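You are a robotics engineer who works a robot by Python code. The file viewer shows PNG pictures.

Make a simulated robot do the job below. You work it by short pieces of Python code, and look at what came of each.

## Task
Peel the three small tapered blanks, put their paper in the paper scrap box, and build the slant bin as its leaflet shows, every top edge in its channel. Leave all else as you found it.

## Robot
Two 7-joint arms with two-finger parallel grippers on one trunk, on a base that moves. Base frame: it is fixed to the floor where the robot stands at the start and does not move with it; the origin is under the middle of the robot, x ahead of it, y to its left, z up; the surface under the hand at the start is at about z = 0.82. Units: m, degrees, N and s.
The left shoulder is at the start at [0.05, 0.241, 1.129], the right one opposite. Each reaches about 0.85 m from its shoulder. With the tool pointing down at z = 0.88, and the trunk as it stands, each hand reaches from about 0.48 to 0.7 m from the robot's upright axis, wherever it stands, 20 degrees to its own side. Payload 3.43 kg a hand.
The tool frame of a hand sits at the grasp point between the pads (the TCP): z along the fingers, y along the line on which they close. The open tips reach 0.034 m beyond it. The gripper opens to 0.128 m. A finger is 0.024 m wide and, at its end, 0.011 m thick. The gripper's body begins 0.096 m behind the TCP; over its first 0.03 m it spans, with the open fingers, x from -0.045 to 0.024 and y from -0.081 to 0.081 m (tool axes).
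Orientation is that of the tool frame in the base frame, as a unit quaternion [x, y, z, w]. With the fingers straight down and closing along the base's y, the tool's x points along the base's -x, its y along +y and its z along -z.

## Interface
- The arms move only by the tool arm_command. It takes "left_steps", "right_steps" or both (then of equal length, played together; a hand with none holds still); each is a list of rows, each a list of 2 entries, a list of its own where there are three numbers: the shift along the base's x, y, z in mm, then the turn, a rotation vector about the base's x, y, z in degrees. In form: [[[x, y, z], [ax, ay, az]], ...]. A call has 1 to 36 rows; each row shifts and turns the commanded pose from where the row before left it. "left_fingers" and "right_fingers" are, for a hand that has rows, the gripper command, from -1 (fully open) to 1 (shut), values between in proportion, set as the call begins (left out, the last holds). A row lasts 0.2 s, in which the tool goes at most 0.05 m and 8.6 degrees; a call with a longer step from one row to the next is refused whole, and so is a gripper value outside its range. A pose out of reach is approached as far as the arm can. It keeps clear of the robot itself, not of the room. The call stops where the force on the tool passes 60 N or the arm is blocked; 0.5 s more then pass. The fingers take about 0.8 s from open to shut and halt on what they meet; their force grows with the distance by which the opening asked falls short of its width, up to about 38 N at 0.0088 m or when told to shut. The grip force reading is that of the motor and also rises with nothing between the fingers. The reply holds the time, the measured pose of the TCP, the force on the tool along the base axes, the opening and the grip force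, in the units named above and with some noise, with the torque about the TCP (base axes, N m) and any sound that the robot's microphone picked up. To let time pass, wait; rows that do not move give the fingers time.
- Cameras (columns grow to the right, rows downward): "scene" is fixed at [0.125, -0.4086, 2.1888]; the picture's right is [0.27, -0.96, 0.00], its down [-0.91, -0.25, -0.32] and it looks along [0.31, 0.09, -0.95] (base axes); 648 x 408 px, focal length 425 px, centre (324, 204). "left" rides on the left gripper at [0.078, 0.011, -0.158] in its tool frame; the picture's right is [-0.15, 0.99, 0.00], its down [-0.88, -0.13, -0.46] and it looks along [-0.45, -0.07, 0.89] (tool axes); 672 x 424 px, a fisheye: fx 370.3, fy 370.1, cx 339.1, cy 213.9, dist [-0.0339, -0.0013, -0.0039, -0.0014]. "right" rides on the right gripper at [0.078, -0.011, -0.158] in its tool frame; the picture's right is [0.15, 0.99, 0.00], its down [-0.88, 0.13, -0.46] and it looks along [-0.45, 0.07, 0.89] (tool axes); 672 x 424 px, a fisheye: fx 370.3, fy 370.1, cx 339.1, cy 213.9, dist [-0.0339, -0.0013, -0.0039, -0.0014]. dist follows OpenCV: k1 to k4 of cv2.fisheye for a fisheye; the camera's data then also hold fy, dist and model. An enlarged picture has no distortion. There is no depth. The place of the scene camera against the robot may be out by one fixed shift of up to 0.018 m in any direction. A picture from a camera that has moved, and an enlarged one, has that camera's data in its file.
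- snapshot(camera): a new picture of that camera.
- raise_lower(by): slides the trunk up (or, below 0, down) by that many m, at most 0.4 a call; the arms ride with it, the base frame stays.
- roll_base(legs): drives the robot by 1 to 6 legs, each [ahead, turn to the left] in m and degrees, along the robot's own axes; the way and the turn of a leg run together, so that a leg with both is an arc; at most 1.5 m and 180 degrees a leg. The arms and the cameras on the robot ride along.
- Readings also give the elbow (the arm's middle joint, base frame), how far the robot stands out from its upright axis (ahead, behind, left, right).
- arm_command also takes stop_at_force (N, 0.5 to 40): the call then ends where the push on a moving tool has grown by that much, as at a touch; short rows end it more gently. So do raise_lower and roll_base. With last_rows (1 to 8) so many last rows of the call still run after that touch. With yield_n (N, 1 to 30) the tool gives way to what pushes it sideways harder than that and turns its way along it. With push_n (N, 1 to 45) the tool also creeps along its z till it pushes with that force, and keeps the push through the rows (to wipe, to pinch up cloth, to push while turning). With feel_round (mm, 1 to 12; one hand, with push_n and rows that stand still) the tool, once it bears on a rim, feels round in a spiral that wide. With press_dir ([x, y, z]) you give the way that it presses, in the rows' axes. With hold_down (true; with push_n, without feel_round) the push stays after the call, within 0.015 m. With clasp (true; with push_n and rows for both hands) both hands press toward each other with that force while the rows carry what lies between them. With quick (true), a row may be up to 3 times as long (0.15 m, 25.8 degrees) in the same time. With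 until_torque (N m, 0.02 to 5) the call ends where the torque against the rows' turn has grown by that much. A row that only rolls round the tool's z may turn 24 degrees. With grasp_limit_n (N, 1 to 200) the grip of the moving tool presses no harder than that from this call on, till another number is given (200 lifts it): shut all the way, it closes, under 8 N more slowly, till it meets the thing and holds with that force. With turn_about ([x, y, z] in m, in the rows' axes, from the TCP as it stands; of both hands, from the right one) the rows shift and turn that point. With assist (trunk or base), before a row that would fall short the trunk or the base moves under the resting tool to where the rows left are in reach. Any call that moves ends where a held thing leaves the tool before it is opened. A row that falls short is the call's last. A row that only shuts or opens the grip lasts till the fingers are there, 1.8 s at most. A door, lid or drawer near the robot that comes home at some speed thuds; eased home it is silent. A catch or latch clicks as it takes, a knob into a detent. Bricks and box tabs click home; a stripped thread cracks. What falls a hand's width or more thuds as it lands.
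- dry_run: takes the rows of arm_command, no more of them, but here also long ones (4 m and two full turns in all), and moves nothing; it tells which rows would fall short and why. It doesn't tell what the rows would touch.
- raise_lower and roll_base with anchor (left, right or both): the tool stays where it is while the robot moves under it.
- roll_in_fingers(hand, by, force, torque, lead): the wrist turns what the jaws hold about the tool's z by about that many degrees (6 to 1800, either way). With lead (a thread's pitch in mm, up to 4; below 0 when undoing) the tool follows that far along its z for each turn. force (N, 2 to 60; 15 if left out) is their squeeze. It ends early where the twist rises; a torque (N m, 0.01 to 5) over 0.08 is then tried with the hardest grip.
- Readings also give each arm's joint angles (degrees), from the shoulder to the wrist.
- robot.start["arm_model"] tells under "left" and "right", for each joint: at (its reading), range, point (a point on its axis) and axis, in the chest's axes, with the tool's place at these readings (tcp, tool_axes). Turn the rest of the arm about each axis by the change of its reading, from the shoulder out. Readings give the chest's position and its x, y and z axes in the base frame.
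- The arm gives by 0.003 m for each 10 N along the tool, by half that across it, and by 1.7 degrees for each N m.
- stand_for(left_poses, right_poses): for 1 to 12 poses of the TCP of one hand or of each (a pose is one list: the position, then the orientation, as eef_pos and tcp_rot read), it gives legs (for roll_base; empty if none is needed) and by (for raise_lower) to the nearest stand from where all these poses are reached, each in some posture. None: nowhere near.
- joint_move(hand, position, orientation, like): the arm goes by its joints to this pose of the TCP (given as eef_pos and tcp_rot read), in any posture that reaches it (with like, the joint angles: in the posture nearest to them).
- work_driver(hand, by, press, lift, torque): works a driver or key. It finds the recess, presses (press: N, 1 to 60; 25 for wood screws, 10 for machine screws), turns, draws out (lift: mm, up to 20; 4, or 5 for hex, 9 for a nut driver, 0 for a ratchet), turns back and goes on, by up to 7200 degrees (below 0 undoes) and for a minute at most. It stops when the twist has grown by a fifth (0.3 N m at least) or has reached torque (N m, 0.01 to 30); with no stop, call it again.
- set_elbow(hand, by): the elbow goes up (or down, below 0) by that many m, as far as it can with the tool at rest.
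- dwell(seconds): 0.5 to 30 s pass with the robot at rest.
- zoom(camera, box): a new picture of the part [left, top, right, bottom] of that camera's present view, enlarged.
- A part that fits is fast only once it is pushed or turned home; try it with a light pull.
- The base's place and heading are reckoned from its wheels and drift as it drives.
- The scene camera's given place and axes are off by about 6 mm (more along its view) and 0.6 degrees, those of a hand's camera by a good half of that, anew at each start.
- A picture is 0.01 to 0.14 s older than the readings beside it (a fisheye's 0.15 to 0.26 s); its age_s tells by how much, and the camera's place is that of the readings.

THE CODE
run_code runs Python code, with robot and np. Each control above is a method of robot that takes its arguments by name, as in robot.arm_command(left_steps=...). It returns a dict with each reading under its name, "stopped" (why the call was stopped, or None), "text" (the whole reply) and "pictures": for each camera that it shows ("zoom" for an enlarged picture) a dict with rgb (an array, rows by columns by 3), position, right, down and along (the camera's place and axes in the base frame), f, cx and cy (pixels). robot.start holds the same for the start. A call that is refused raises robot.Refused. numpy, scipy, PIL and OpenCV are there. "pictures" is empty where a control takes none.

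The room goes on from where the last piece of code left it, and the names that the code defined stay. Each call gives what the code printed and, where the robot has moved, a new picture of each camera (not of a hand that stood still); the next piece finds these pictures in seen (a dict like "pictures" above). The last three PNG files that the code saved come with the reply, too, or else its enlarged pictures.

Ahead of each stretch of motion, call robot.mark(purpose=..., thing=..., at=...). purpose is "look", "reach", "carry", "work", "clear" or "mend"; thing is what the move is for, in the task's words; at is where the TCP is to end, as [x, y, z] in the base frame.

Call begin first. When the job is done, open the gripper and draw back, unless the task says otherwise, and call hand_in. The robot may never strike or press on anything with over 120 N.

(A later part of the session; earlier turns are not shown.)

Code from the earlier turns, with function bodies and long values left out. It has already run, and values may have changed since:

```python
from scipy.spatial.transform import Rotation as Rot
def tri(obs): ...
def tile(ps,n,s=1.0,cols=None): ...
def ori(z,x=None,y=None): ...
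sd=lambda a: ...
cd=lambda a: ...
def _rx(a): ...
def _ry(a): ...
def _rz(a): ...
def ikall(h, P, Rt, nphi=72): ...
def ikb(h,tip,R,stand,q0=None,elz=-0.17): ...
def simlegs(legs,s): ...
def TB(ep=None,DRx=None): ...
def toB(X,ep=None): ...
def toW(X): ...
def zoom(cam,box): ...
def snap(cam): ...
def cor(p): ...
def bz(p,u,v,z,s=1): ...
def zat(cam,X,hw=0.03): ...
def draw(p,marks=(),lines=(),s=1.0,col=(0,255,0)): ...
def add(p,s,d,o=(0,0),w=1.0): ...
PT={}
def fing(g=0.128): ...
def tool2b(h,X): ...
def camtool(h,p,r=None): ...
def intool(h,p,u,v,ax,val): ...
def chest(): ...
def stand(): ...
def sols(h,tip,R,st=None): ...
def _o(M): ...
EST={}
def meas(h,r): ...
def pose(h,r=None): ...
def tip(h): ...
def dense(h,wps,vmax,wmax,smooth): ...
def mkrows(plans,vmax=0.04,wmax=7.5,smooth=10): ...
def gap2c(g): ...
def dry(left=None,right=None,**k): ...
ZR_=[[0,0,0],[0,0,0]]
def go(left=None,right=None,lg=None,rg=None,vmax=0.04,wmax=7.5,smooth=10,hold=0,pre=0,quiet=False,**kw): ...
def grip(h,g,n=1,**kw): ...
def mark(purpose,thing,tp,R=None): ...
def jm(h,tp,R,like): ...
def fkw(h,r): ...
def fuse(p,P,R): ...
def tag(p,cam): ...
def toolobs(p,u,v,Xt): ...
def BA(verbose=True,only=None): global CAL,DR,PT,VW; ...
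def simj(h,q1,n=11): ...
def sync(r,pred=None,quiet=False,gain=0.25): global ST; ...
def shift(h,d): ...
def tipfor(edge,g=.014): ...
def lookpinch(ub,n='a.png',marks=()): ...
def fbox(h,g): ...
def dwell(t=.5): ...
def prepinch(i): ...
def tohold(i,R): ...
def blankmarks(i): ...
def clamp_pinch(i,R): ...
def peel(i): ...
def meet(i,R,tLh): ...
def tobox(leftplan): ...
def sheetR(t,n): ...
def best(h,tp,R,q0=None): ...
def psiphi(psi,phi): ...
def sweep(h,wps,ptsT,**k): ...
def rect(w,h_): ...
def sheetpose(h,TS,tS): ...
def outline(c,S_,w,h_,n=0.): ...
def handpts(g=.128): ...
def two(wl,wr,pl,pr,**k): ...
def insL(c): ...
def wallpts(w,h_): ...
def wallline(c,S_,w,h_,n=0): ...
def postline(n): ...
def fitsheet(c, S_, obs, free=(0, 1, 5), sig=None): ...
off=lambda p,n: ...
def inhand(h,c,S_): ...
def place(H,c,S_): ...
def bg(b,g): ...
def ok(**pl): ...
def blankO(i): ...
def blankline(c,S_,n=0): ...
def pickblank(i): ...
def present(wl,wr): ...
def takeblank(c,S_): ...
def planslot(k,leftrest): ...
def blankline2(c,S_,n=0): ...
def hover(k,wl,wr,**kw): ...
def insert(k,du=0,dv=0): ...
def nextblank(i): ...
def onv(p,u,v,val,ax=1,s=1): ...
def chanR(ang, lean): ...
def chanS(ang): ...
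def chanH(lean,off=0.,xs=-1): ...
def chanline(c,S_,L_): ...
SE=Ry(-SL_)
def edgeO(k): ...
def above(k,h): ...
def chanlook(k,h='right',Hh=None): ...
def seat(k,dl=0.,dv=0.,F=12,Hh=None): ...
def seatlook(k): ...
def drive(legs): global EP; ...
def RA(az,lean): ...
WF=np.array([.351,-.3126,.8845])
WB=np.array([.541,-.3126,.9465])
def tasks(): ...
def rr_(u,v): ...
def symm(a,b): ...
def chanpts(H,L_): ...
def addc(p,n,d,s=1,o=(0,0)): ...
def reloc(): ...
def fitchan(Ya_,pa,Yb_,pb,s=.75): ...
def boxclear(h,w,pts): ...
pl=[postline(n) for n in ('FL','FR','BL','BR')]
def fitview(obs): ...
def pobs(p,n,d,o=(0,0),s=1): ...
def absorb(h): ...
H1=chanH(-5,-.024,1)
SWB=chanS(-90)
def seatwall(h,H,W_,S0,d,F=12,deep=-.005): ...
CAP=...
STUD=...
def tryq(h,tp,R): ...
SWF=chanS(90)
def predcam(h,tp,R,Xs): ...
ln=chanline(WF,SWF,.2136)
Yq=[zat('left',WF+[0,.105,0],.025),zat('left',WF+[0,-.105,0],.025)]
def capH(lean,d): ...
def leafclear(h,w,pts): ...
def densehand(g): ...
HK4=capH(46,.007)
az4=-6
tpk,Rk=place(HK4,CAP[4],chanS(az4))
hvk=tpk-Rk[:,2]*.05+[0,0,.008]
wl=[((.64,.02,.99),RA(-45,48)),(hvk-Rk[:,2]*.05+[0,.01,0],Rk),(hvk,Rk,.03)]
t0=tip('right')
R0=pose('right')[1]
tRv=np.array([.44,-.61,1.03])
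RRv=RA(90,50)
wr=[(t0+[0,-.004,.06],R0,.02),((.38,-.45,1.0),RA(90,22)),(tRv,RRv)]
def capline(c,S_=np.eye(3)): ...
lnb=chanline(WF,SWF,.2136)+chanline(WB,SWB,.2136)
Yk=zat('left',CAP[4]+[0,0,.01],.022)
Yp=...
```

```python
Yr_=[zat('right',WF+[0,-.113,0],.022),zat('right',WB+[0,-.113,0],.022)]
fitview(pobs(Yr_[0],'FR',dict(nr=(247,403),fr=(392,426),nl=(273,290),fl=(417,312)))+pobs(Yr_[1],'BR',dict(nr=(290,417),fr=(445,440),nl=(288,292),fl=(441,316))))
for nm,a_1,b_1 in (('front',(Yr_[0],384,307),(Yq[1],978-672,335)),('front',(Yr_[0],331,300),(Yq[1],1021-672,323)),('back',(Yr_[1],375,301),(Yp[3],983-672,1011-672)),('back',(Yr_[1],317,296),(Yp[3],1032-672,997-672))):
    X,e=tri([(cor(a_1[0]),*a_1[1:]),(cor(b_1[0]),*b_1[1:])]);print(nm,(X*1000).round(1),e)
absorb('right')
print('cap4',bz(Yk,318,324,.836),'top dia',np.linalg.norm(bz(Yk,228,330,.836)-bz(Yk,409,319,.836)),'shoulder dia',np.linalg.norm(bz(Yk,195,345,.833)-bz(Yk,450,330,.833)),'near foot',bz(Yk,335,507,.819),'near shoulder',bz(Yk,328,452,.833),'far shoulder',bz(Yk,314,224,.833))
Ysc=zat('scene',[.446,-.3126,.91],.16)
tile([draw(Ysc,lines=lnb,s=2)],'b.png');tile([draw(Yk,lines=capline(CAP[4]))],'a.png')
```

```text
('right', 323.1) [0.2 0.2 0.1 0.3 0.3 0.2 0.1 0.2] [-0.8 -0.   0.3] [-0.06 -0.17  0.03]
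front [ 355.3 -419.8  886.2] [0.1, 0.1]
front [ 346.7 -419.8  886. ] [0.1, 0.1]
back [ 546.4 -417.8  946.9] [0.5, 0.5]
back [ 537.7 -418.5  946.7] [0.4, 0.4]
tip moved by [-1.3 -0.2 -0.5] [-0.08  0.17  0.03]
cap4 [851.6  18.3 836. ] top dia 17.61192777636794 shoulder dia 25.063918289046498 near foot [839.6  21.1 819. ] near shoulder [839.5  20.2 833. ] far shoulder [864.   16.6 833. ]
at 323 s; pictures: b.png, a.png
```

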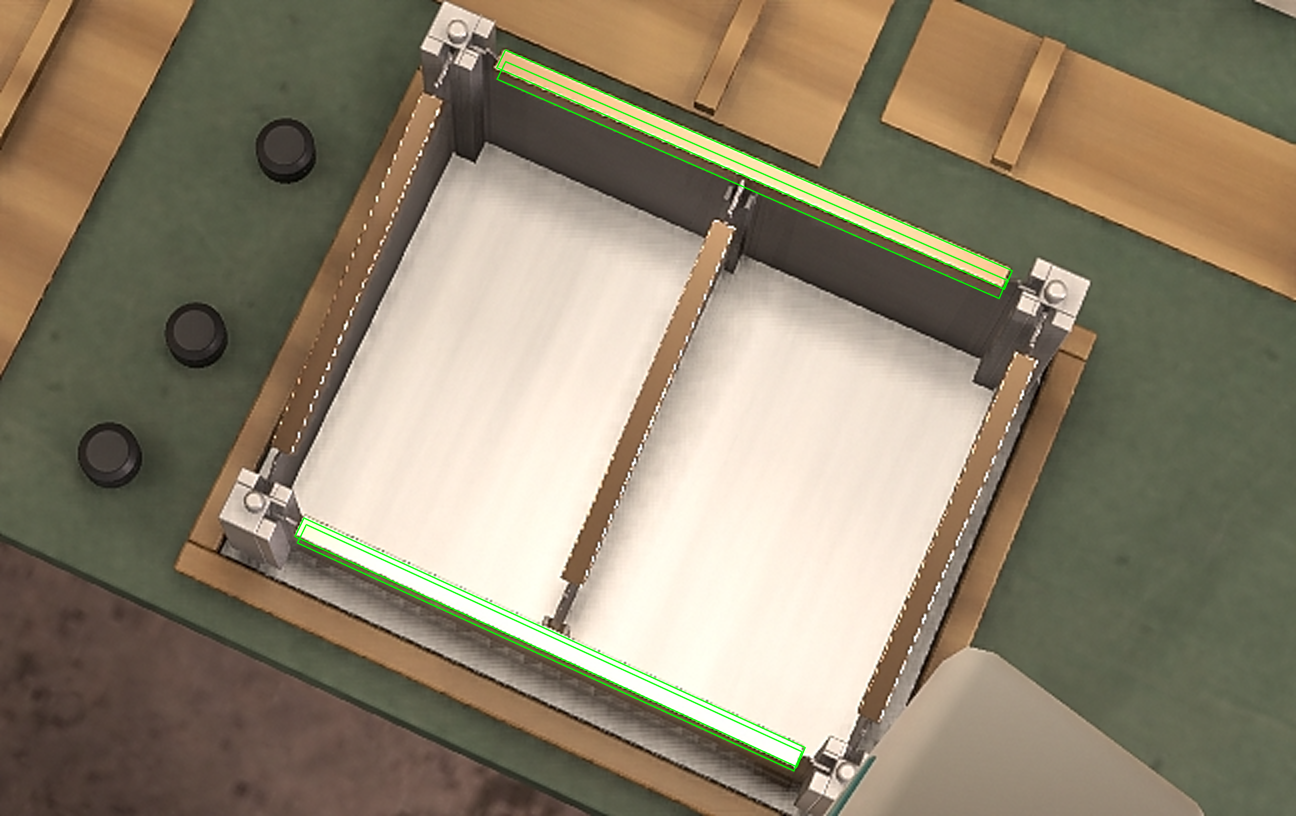

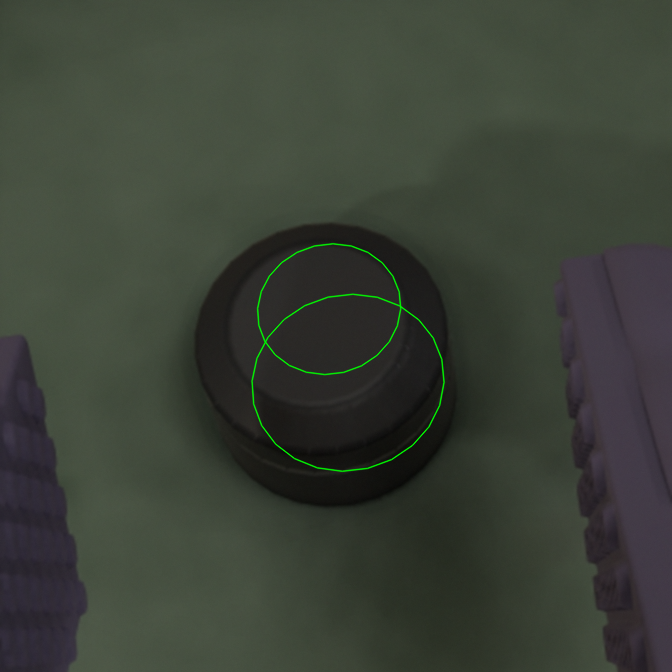

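```python
def capline(c,S_=np.eye(3)):
    a=np.radians(np.arange(0,361,15));ring=lambda r_,z:[c+S_@np.array([r_*np.cos(t),r_*np.sin(t),z]) for t in a]
    return [ring(.0088,.017),ring(.0125,0)]
CAP[4]=np.array([.8517,.0183,.819]);tpk,Rk=place(HK4,CAP[4],chanS(az4))
wl=[(tpk-Rk[:,2]*.018+[0,0,.003],Rk,.02),(tpk,Rk,.010)];print(ok(left=wl))
mark('reach','far cap',tpk,Rk)
r=go(left=wl,smooth=6,hold=1)
Yk=zat('left',CAP[4]+[0,0,.01],.03);tile([draw(Yk,lines=capline(CAP[4]),marks=[tip('left')])],'a.png')
```

```text
6 every row is in reach
True
left tip [858.5  17.4 829.2]  err [-0.5 -0.5  0.3] [-0.09  0.16 -0.12] F [-0.1 -1.1 -0.2] T [ 0.    0.04 -0.02] gap 0.0402 0.1 q [77, 35, -86, 32, -78, 35, -21]
t 324.4 stopped None chest z 1.1311 []
at 324 s; pictures: scene, left, a.png
```

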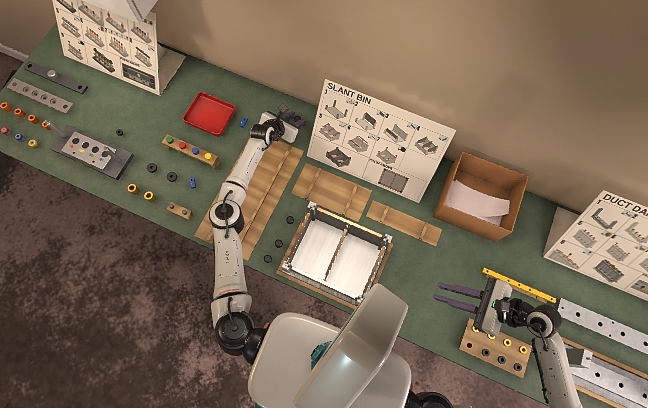

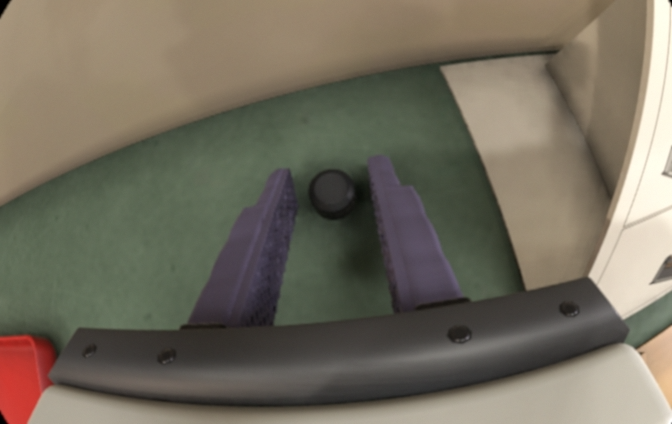

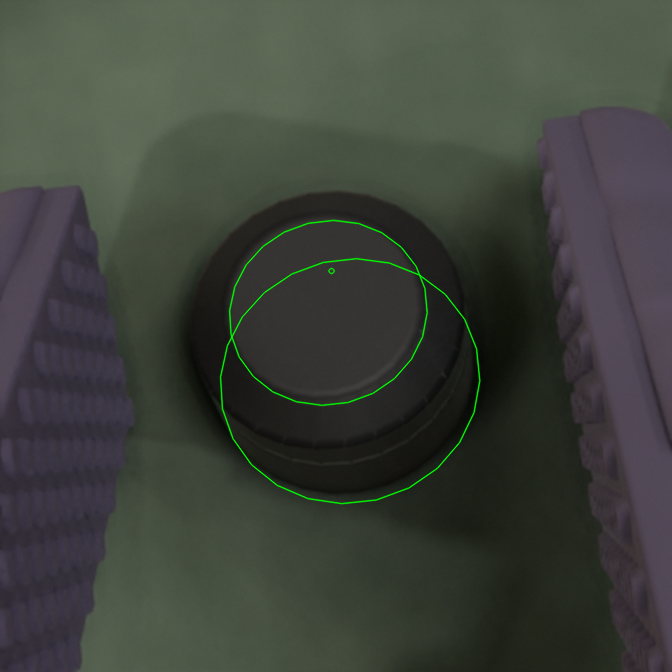

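```python
r=grip('left',0,2)
Yk=zat('left',CAP[4]+[0,0,.01],.03)
assert .020<r['left_finger_gap']<.027
SK=chanS(-90);hv=place(HK4,STUD['BR']+[0,0,.015],SK)
wl=[(tpk-Rk[:,2]*.03+[0,0,.02],Rk,.02),((.72,.02,.96),RA(-15,46)),((.58,-.18,1.03),RA(-62,46)),place(HK4,STUD['BR']+[0,.02,.05],SK),(*hv,.02)]
assert ok(left=wl);leafclear('left',wl,densehand(.025));sweep('left',wl,handpts(.025))
mark('carry','cap for the back-right post',*hv)
r=go(left=wl,hold=2)
def caplook(n,H,others=()):
    c,S_=sheetpose('left',*H);print('cap model over stud',((c-STUD[n])*1000).round(1));ln=pl+capline(c,S_)
    return c,S_,ln
c,S_,ln=caplook('BR',HK4)
Yp=[zat('left',STUD['BR']+[0,0,.012],.03),zat('right',STUD['BR']+[0,0,.012],.02),zat('left',PT['sFR'],.02)]
tile([draw(y,lines=ln) for y in Yp]+[draw(Yk,lines=capline(CAP[4]))],'a.png',cols=2)
```

```text
left tip [858.5  17.4 829.2]  err [-0.2  0.2  0. ] [-0.08  0.11 -0.1 ] F [ 0.2 -0.   0.1] T [ 0.04 -0.    0.02] gap 0.0239 38.5 q [77, 35, -86, 32, -78, 35, -21]
t 325.8 stopped None chest z 1.1311 []
23 every row is in reach
leaflet plate 0.026 max u 0.861
{'leaflet': 156, 'zmin': 829, 'FL': 199, 'FR': 176, 'BL': 66, 'BR': 19, 'other': 191}
left tip [ 540.8 -444.7  979. ]  err [-1.1 -0.2  0.2] [-0.02  0.02  0.11] F [-0.3  0.5 -0.3] T [ 0.02 -0.01 -0.02] gap 0.0237 37.7 q [91, 37, -85, 100, -63, 56, -37]
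t 330.9 stopped None chest z 1.1344 []
cap model over stud [-0.3 -0.1 15.1]
at 331 s; pictures: scene, left, a.png
```

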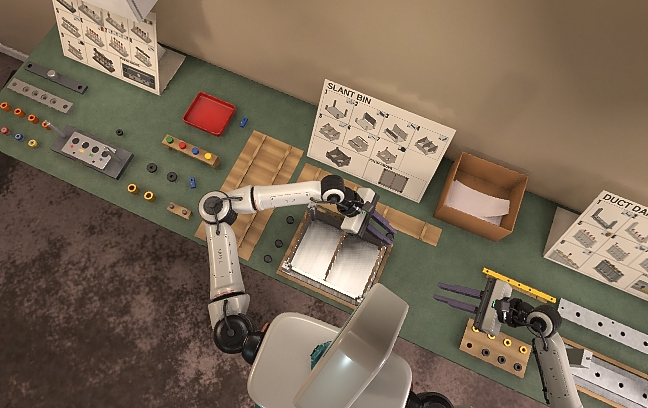

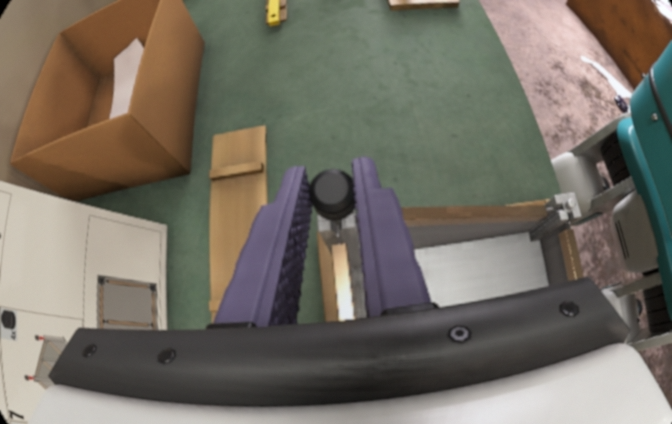

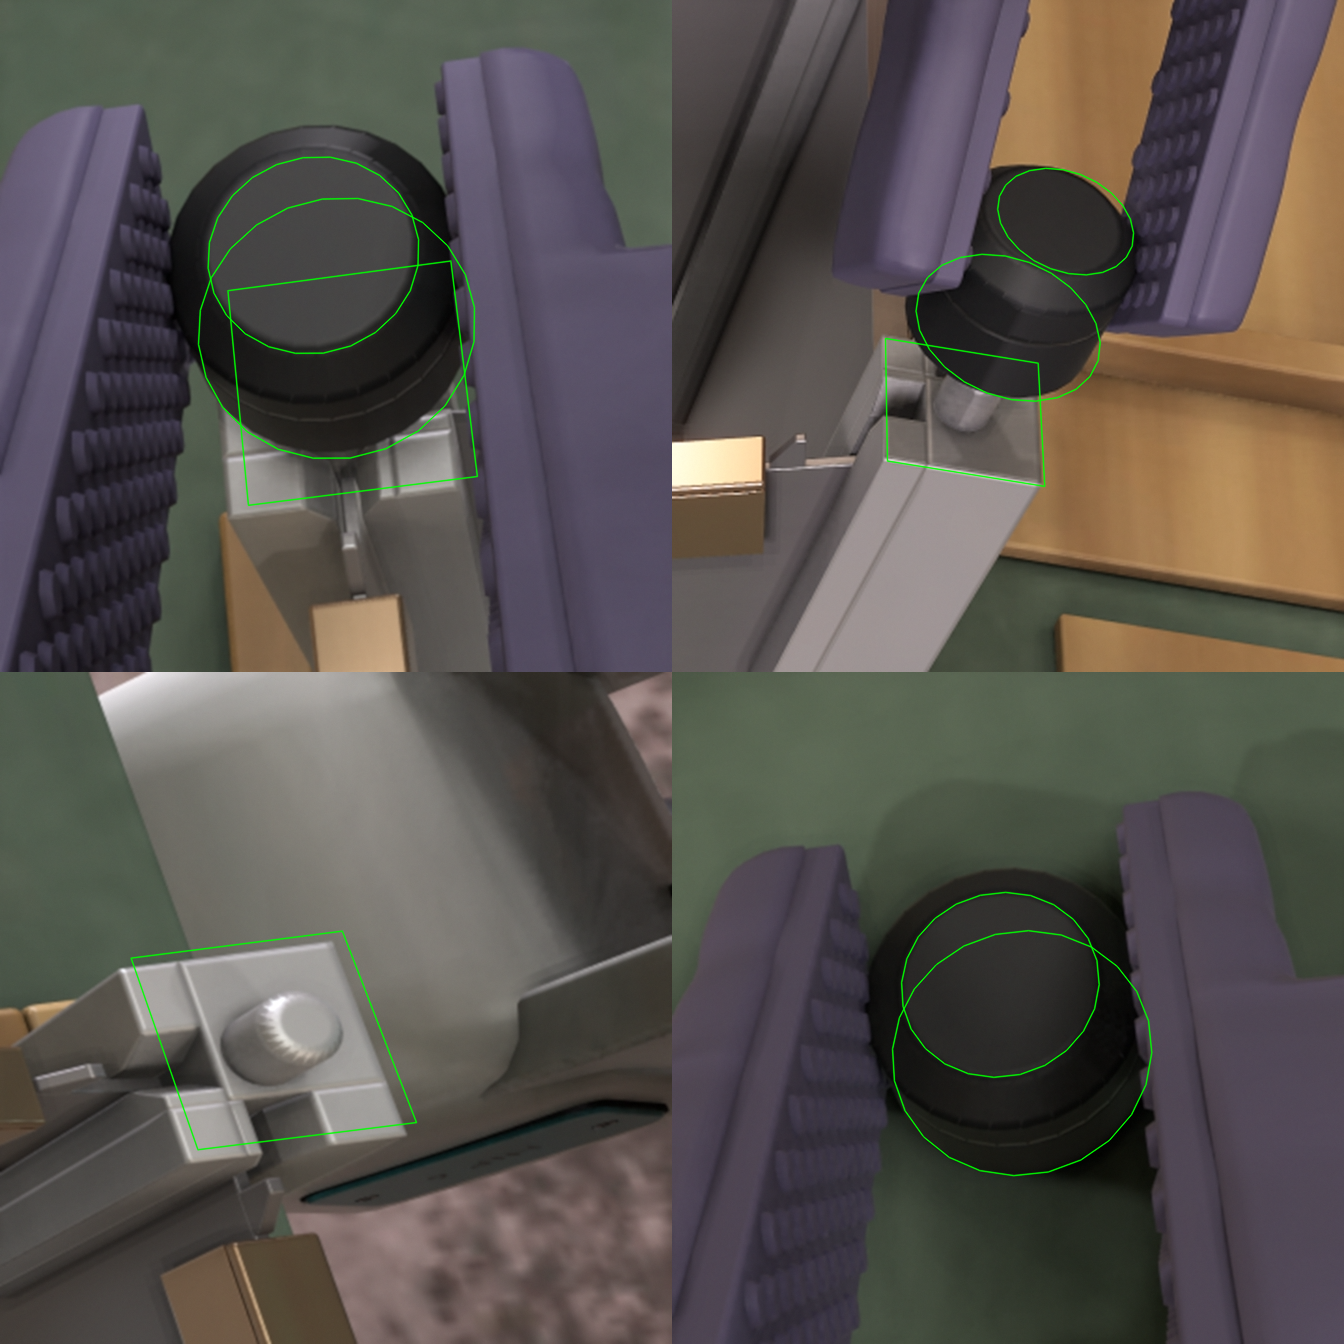

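```python
fitview(pobs(Yp[0],'BR',dict(fl=(232,518),nl=(464,488)))+pobs(Yp[2],'FR',dict(fr=(124,971),nr=(333,942),nl=(407,1135),fl=(189,1163)),(0,672)))
X,e=tri([(cor(Yp[0]),313,248),(cor(Yp[1]),385,218)]);print('cap top over stud',((X-STUD['BR'])*1000).round(1),e)
print('left only',bz(Yp[0],313,248,STUD['BR'][2]+.032)-STUD['BR']*1000)
absorb('left');c,S_,ln=caplook('BR',HK4)
print('stud base from right cam',bz(Yp[1],964-672,406,STUD['BR'][2])-STUD['BR']*1000)
tile([draw(zat('left',STUD['BR']+[0,0,.012],.03),lines=ln),draw(Yp[1],lines=ln)],'a.png')
```

```text
('left', 330.9) [0.2 0.  0.2 0.1 0.1 0.1] [ 1.1 -0.8  0.7] [ 0.09  0.05 -0.04]
cap top over stud [-1.8 -1.1 33. ] [0.0, 0.0]
left only [-1.7235 -1.5488 32.0436]
tip moved by [-1.3 -1.1 -0.4] [-0.09  0.07  0.01]
cap model over stud [-1.6 -1.2 14.6]
stud base from right cam [0.1765 1.0512 0.0436]
at 331 s; pictures: a.png
```

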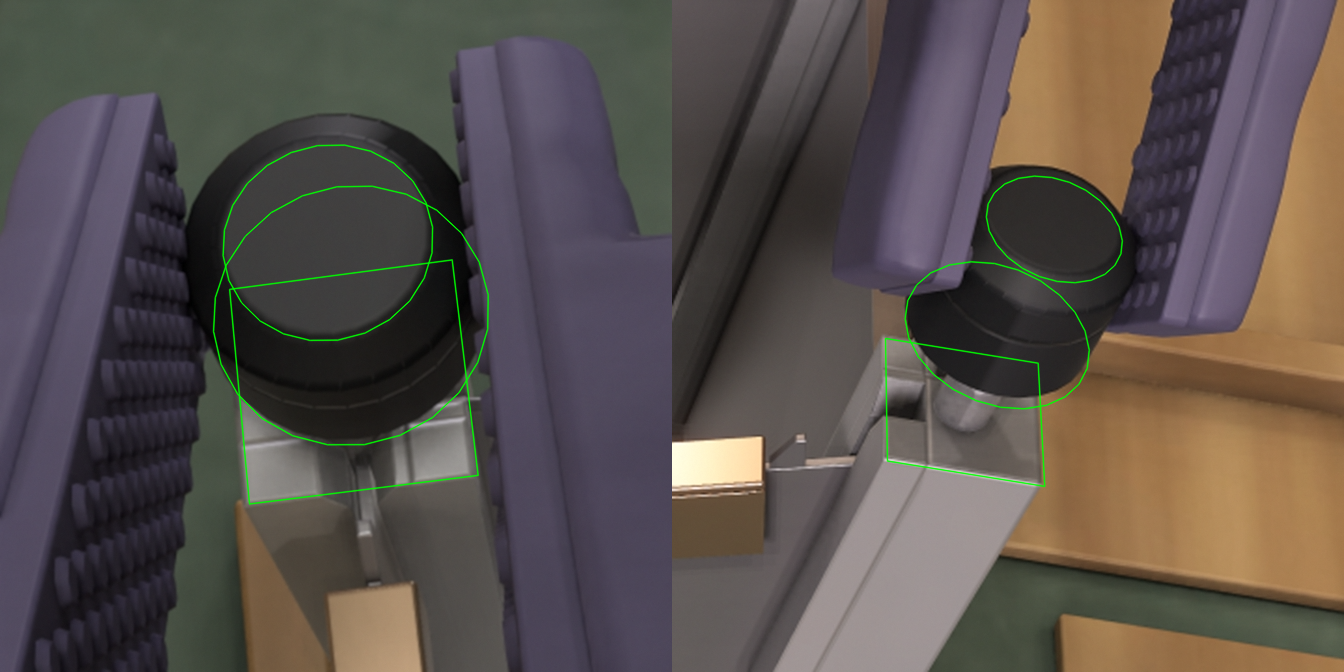

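```python
def presscap(n,H,S0,d=(0,0,0),F=15,deep=-.007):
    d=np.array(d,float)/1000;mark('work','cap on the post',*place(H,STUD[n],S0))
    r=go(left=[place(H,STUD[n]+d+[0,0,.010],S0),place(H,STUD[n]+d+[0,0,deep],S0)],vmax=.003,smooth=2,stop_at_force=F)
    c,S_=sheetpose('left',*H);print('over seat',((c-STUD[n])*1000).round(1));return r
r=presscap('BR',HK4,SK)
ln=pl+capline(STUD['BR'])
tile([draw(zat('left',STUD['BR']+[0,0,.008],.03),lines=ln),draw(zat('right',STUD['BR']+[0,0,.008],.02),lines=ln)],'a.png')
```

```text
left tip [ 542.4 -443.7  963.1]  err [1.3 1.1 6.1] [-0.35 -0.16 -0.  ] F [-3.9  0.4  8.1] T [-0.06  0.11 -0.01] gap 0.0237 37.8 q [89, 37, -86, 100, -64, 54, -38]
t 332.9 stopped None chest z 1.1345 []
over seat [ 1.4  0.9 -0.8]
at 333 s; pictures: scene, left, a.png
```

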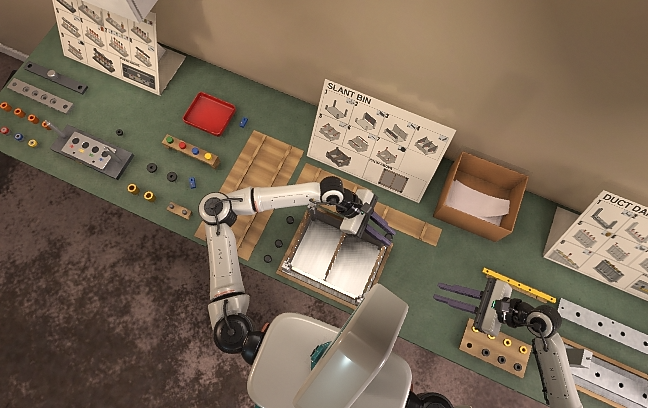

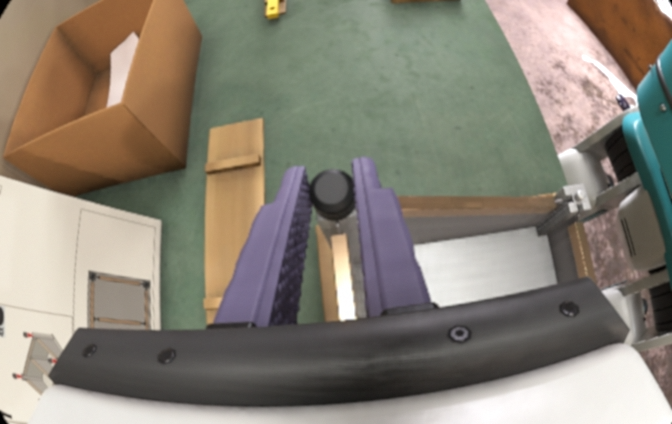

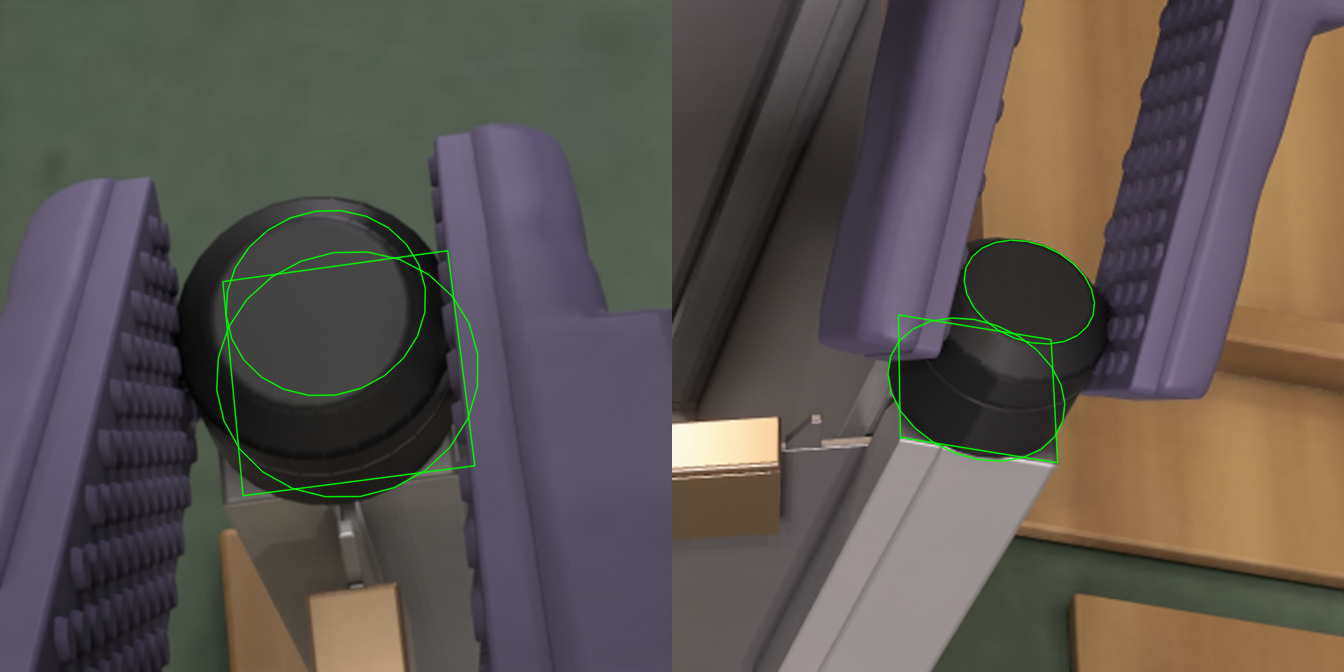

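```python
print(r['text'])
t0=tip('left');R0=pose('left')[1]
r=go(left=[(t0+[-.001,0,-.011],R0)],vmax=.003,smooth=2,stop_at_force=18)
tile([draw(zat('left',STUD['BR']+[0,0,.008],.03),lines=ln),draw(zat('right',STUD['BR']+[0,0,.008],.02),lines=ln)],'a.png')
```

```text
clock: 332.9
left_eef_pos: [0.4545, -0.5154, 0.9869]
left_tcp_rot: [-0.591, 0.704, -0.254, -0.3]
left_contact_force: [-3.8, 1.1, 8.1]
left_wrist_torque: [-0.04, 0.12, -0.01]
left_finger_gap: 0.0237
left_gripper_force: 37.8
left_joint angles: [88.9, 37.3, -85.8, 100.1, -63.7, 54.5, -38.3]
left_elbow: [0.3593, -0.0742, 1.1319]
right_eef_pos: [0.317, -0.7107, 1.0478]
right_tcp_rot: [0.694, 0.586, 0.323, -0.267]
right_contact_force: [-0.1, -0.7, -0.2]
right_wrist_torque: [-0.01, 0.03, 0.0]
right_finger_gap: 0.0224
right_gripper_force: 0.1
right_joint angles: [83.5, 89.2, -70.0, 122.0, -42.9, 71.4, -56.2]
right_elbow: [0.0139, -1.0034, 1.1404]
left joints allow a turn about the tool's z of: [140.0, -270.0]
trunk travel left (down, up): [-0.301, 0.1]
robot x, y, heading: [0.0035, -0.4462, -6.6]
stands out: [0.525, 0.28, 0.475, 0.612]
chest position: [0.0035, -0.4472, 1.1345]
chest axes: [[0.9933, -0.1159, 0.0008], [0.1159, 0.9933, -0.0001], [-0.0008, 0.0002, 1.0]]
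left tip [ 542.1 -443.8  963.1]  err [ 0.4  0.3 10.6] [-0.96 -0.62  0.33] F [-1.1  2.2 24.6] T [-0.32  0.12 -0.02] gap 0.0238 37.9 q [88, 38, -86, 101, -64, 54, -39]
t 334.1 stopped None chest z 1.1359 ['heard: snap']
at 334 s; pictures: scene, a.png
```

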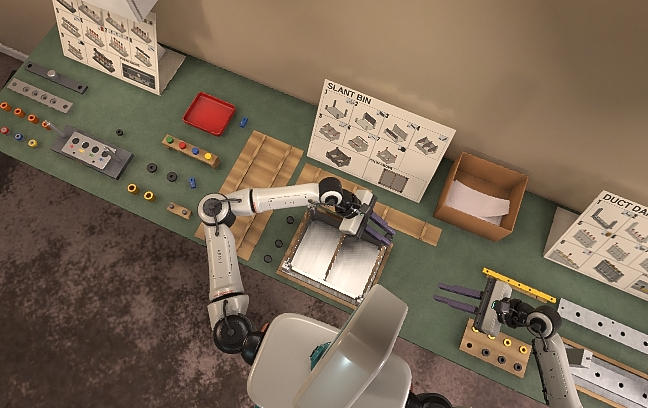

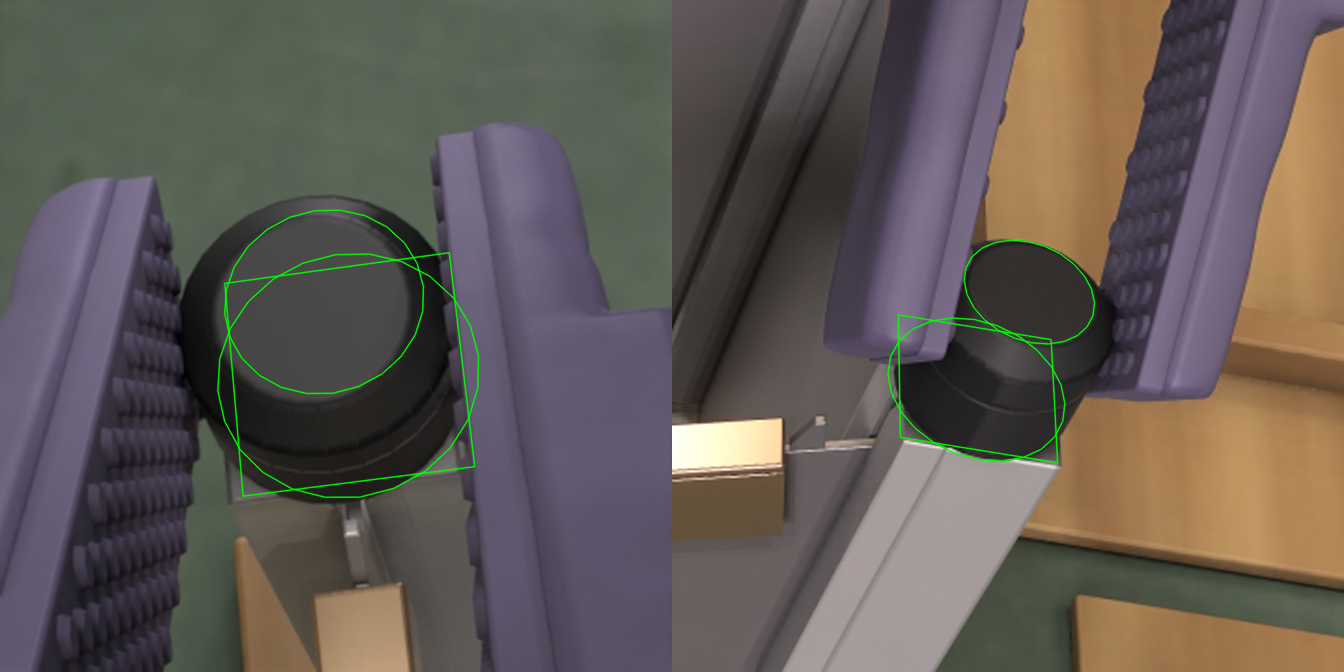

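```python
HK3=capH(28,.004);tpk,Rk=place(HK3,CAP[3],SK);hvk=tpk+[0,.006,.05]
t0=tip('left');R0=pose('left')[1]
wl=[(t0+[0,.012,.04],R0,.02),((.51,-.20,1.015),RA(-90,33)),((.50,-.118,.985),Rk),(hvk,Rk,.03)]
assert ok(left=wl);sweep('left',wl,handpts(.04))
mark('clear','cap on the back-right post',wl[0][0],R0)
grip('left',.040)
mark('reach','second cap',hvk,Rk)
r=go(left=wl,hold=2)
Yk=zat('left',CAP[3]+[0,0,.01],.025);Yr_=zat('right',STUD['BR']+[0,0,.008],.02)
tile([draw(Yk,lines=capline(CAP[3])),draw(Yr_,lines=ln)],'a.png')
```

```text
16 every row is in reach
{'leaflet': 217, 'zmin': 876, 'FL': 122, 'FR': 164, 'BL': 42, 'BR': 16, 'other': 193}
left tip [ 542.1 -443.8  963.1]  err [0.2 0.1 0.6] [ 0.    0.44 -0.02] F [-0.1 -0.3 -0. ] T [-0.    0.01 -0.03] gap 0.0396 0.1 q [88, 38, -85, 101, -64, 54, -39]
t 335.6 stopped None chest z 1.1337 []
left tip [ 498.  -121.7  860.9]  err [ -1.2  -0.2 -14.9] [ 1.54  0.59 -0.11] F [ 0.1  0.1 -0.4] T [ 0.01 -0.03  0.02] gap 0.0396 0.0 q [84, 72, -89, 100, -68, 76, -69]
t 339.3 stopped None chest z 1.1337 []
at 339 s; pictures: scene, left, a.png
```

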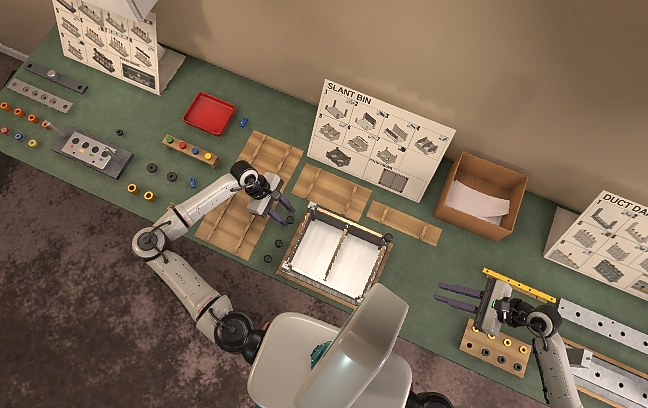

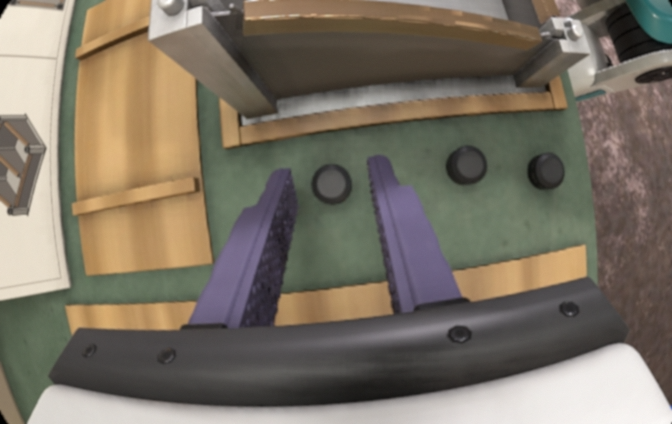

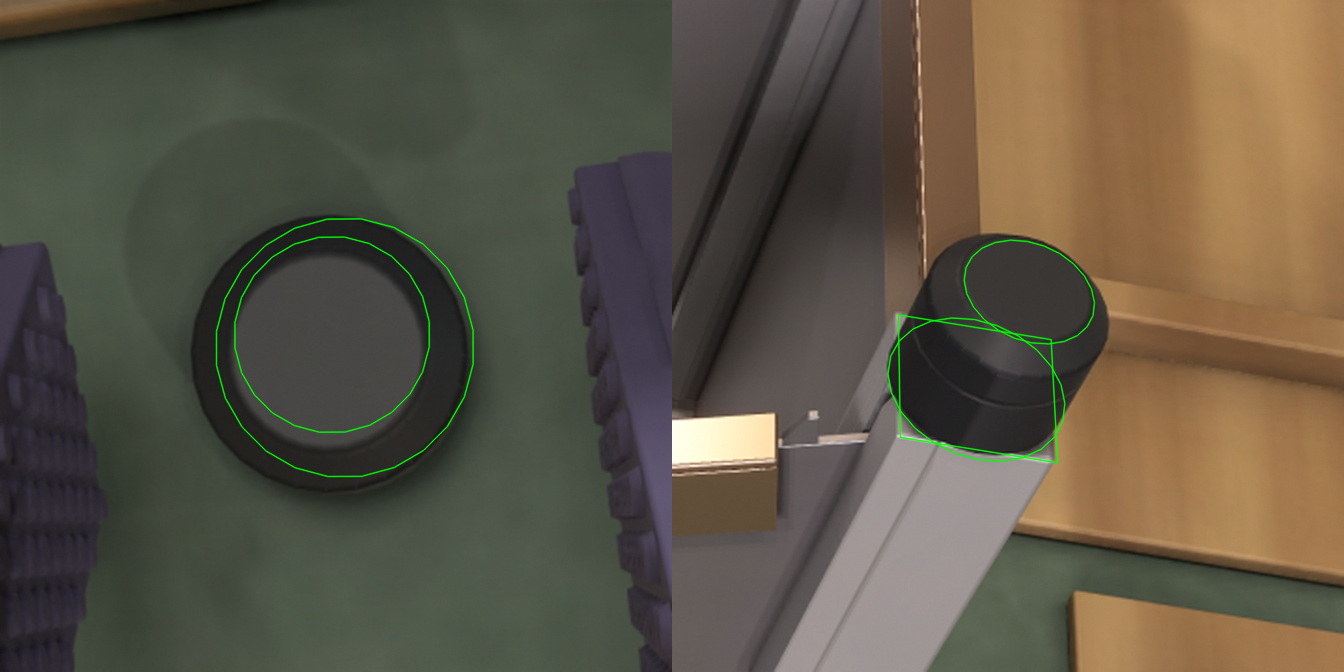

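```python
def pickcap(k,H,S0,Y_,uv):
    X=bz(Y_,*uv,.836)/1000;print('cap',k,X*1000,'was',CAP[k]*1000);CAP[k]=np.r_[X[:2],.819]
    tp,R=place(H,CAP[k],S0);mark('reach','cap',tp,R)
    r=go(left=[(tp+[0,0,.02],R,.02),(tp,R,.010)],smooth=6,hold=1)
    Y_=zat('left',CAP[k]+[0,0,.01],.03);tile([draw(Y_,lines=capline(CAP[k]),marks=[tip('left')])],'a.png');return Y_
Yk1=zat('left',CAP[1]+[0,0,.01],.025);Yk2=zat('left',CAP[2]+[0,0,.01],.025)
Yfl=zat('left',PT['sFL']+[0,-.005,-.005],.025);Ybl=zat('left',PT['sBL']+[0,0,-.005],.025)
tile([draw(Yk1,lines=capline(CAP[1])),draw(Yk2,lines=capline(CAP[2])),draw(Yfl,lines=pl+lnb),draw(Ybl,lines=pl+lnb)],'b.png',cols=2)
Yk=pickcap(3,HK3,SK,Yk,(328,350))
```

```text
cap 3 [ 500.  -122.9  836. ] was [ 499.5 -124.3  819. ]
left tip [ 500.1 -127.2  826.1]  err [ 0.5 -1.  -0.3] [-0.12 -0.06 -0.17] F [0.1 0.  1.6] T [-0.02  0.08 -0.03] gap 0.0397 0.2 q [79, 71, -90, 99, -68, 70, -72]
t 340.4 stopped None chest z 1.1337 []
at 340 s; pictures: scene, left, b.png, a.png
```

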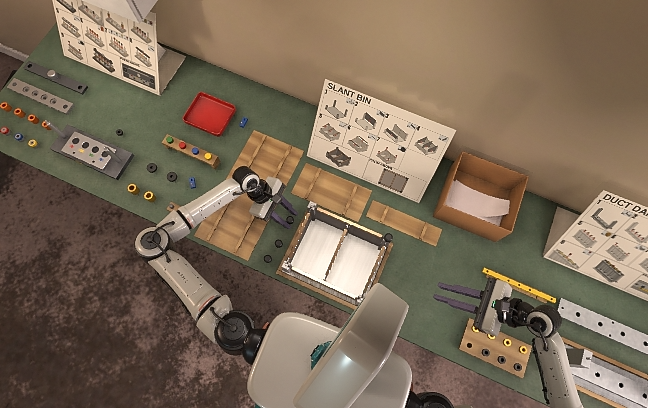

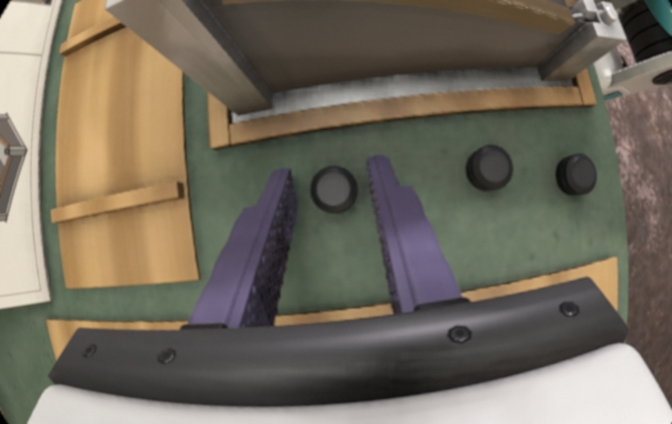

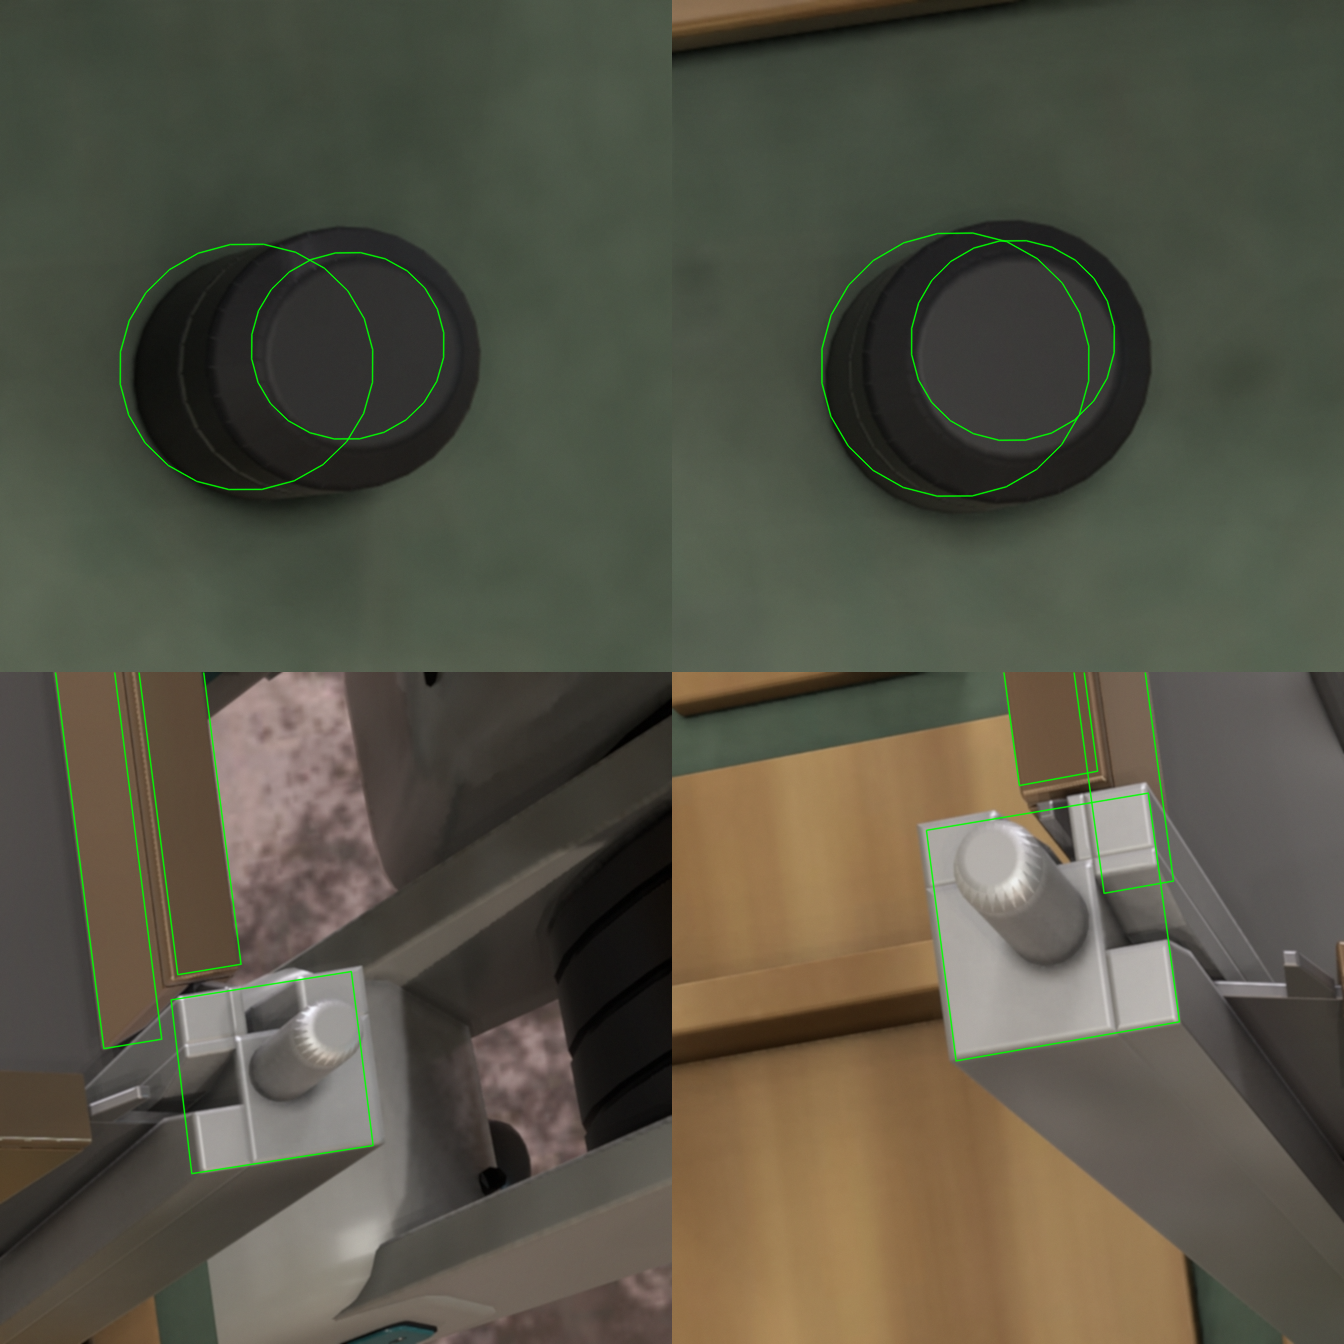

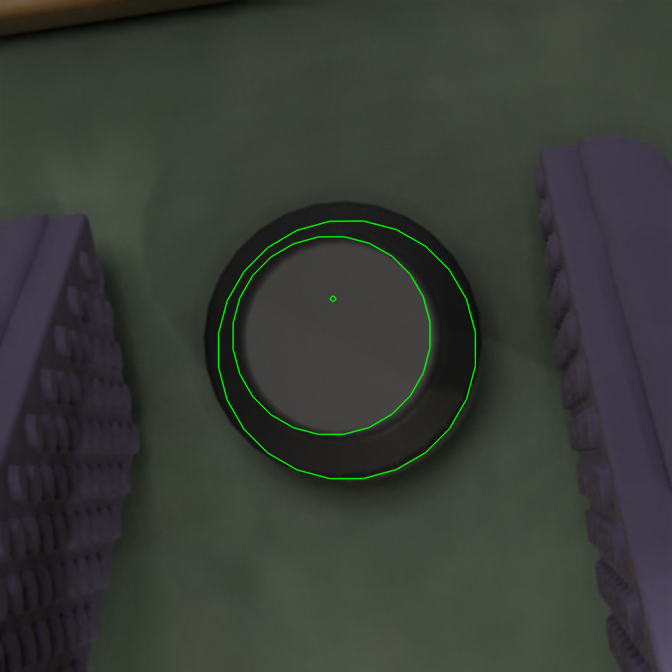

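```python
shift('left',[0,0,-1.2])
r=robot.arm_command(left_steps=[[[0,0,1.3],[0,0,0]],ZR_,ZR_,ZR_,ZR_,ZR_],left_fingers=1);sync(r,{'left':(EST['left'][0]+[0,0,.0013],EST['left'][1])})
assert .020<r['left_finger_gap']<.027
tpk,Rk=place(HK3,CAP[3],SK);hv=place(HK3,STUD['BL']+[0,0,.015],SK)
wl=[(tpk+[0,.002,.04],Rk,.025),(np.r_[tpk[:2]+[.004,-.006],.985],Rk),place(HK3,STUD['BL']+[-.003,.004,.04],SK),(*hv,.02)]
assert ok(left=wl);sweep('left',wl,np.vstack([handpts(.025),[HK3[0].T@(np.array([.0125*cd(a),.0125*sd(a),0])-HK3[1]) for a in range(0,360,45)]]))
```

```text
left tip [ 500.3 -127.1  826.2]  err [0.8 0.4 0.1] [-0.04 -0.06 -0.1 ] F [-0.1  0.  -0.3] T [ 0.02 -0.03  0.03] gap 0.0237 38.1 q [80, 71, -90, 99, -68, 70, -72]
t 341.7 stopped None chest z 1.1337 []
10 every row is in reach
{'leaflet': 217, 'zmin': 819, 'FL': 118, 'FR': 293, 'BL': 7, 'BR': 227, 'other': 427}
at 342 s; pictures: scene, left
```

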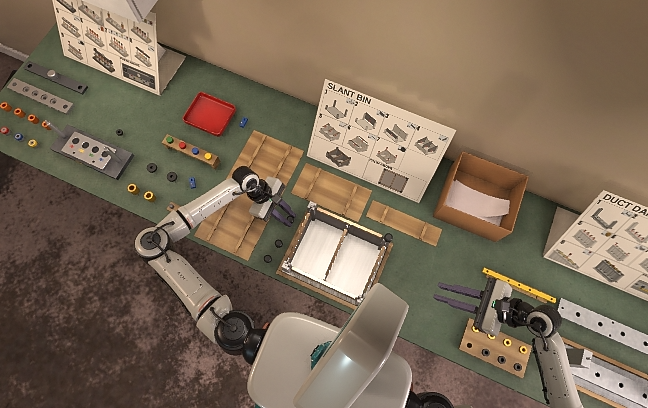

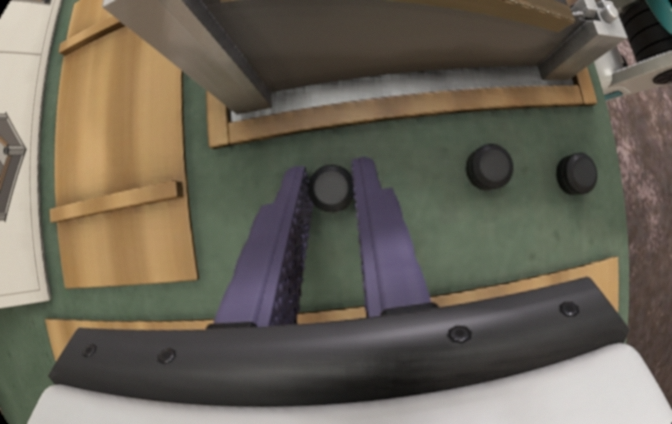

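```python
mark('carry','cap for the back-left post',*hv)
r=go(left=wl,hold=2)
c,S_,ln=caplook('BL',HK3)
Yp=[zat('left',STUD['BL']+[0,0,.012],.03),zat('scene',STUD['BL']+[0,0,.012],.035),zat('left',PT['sFL'],.02),zat('left',edgeO(1)+SE[:,0]*.08,.025)]
tile([draw(y,lines=ln+lnb) for y in Yp],'a.png',cols=2)
```

```text
left tip [ 540.8 -191.4  976.2]  err [-0.3  1.   0.7] [-0.31  0.24 -0.02] F [ 0.1 -0.1  0. ] T [-0.    0.01  0.03] gap 0.0237 38.0 q [95, 59, -82, 95, -63, 86, -56]
t 344.2 stopped None chest z 1.1361 []
cap model over stud [-0.1  0.1 15.2]
at 344 s; pictures: scene, left, a.png
```

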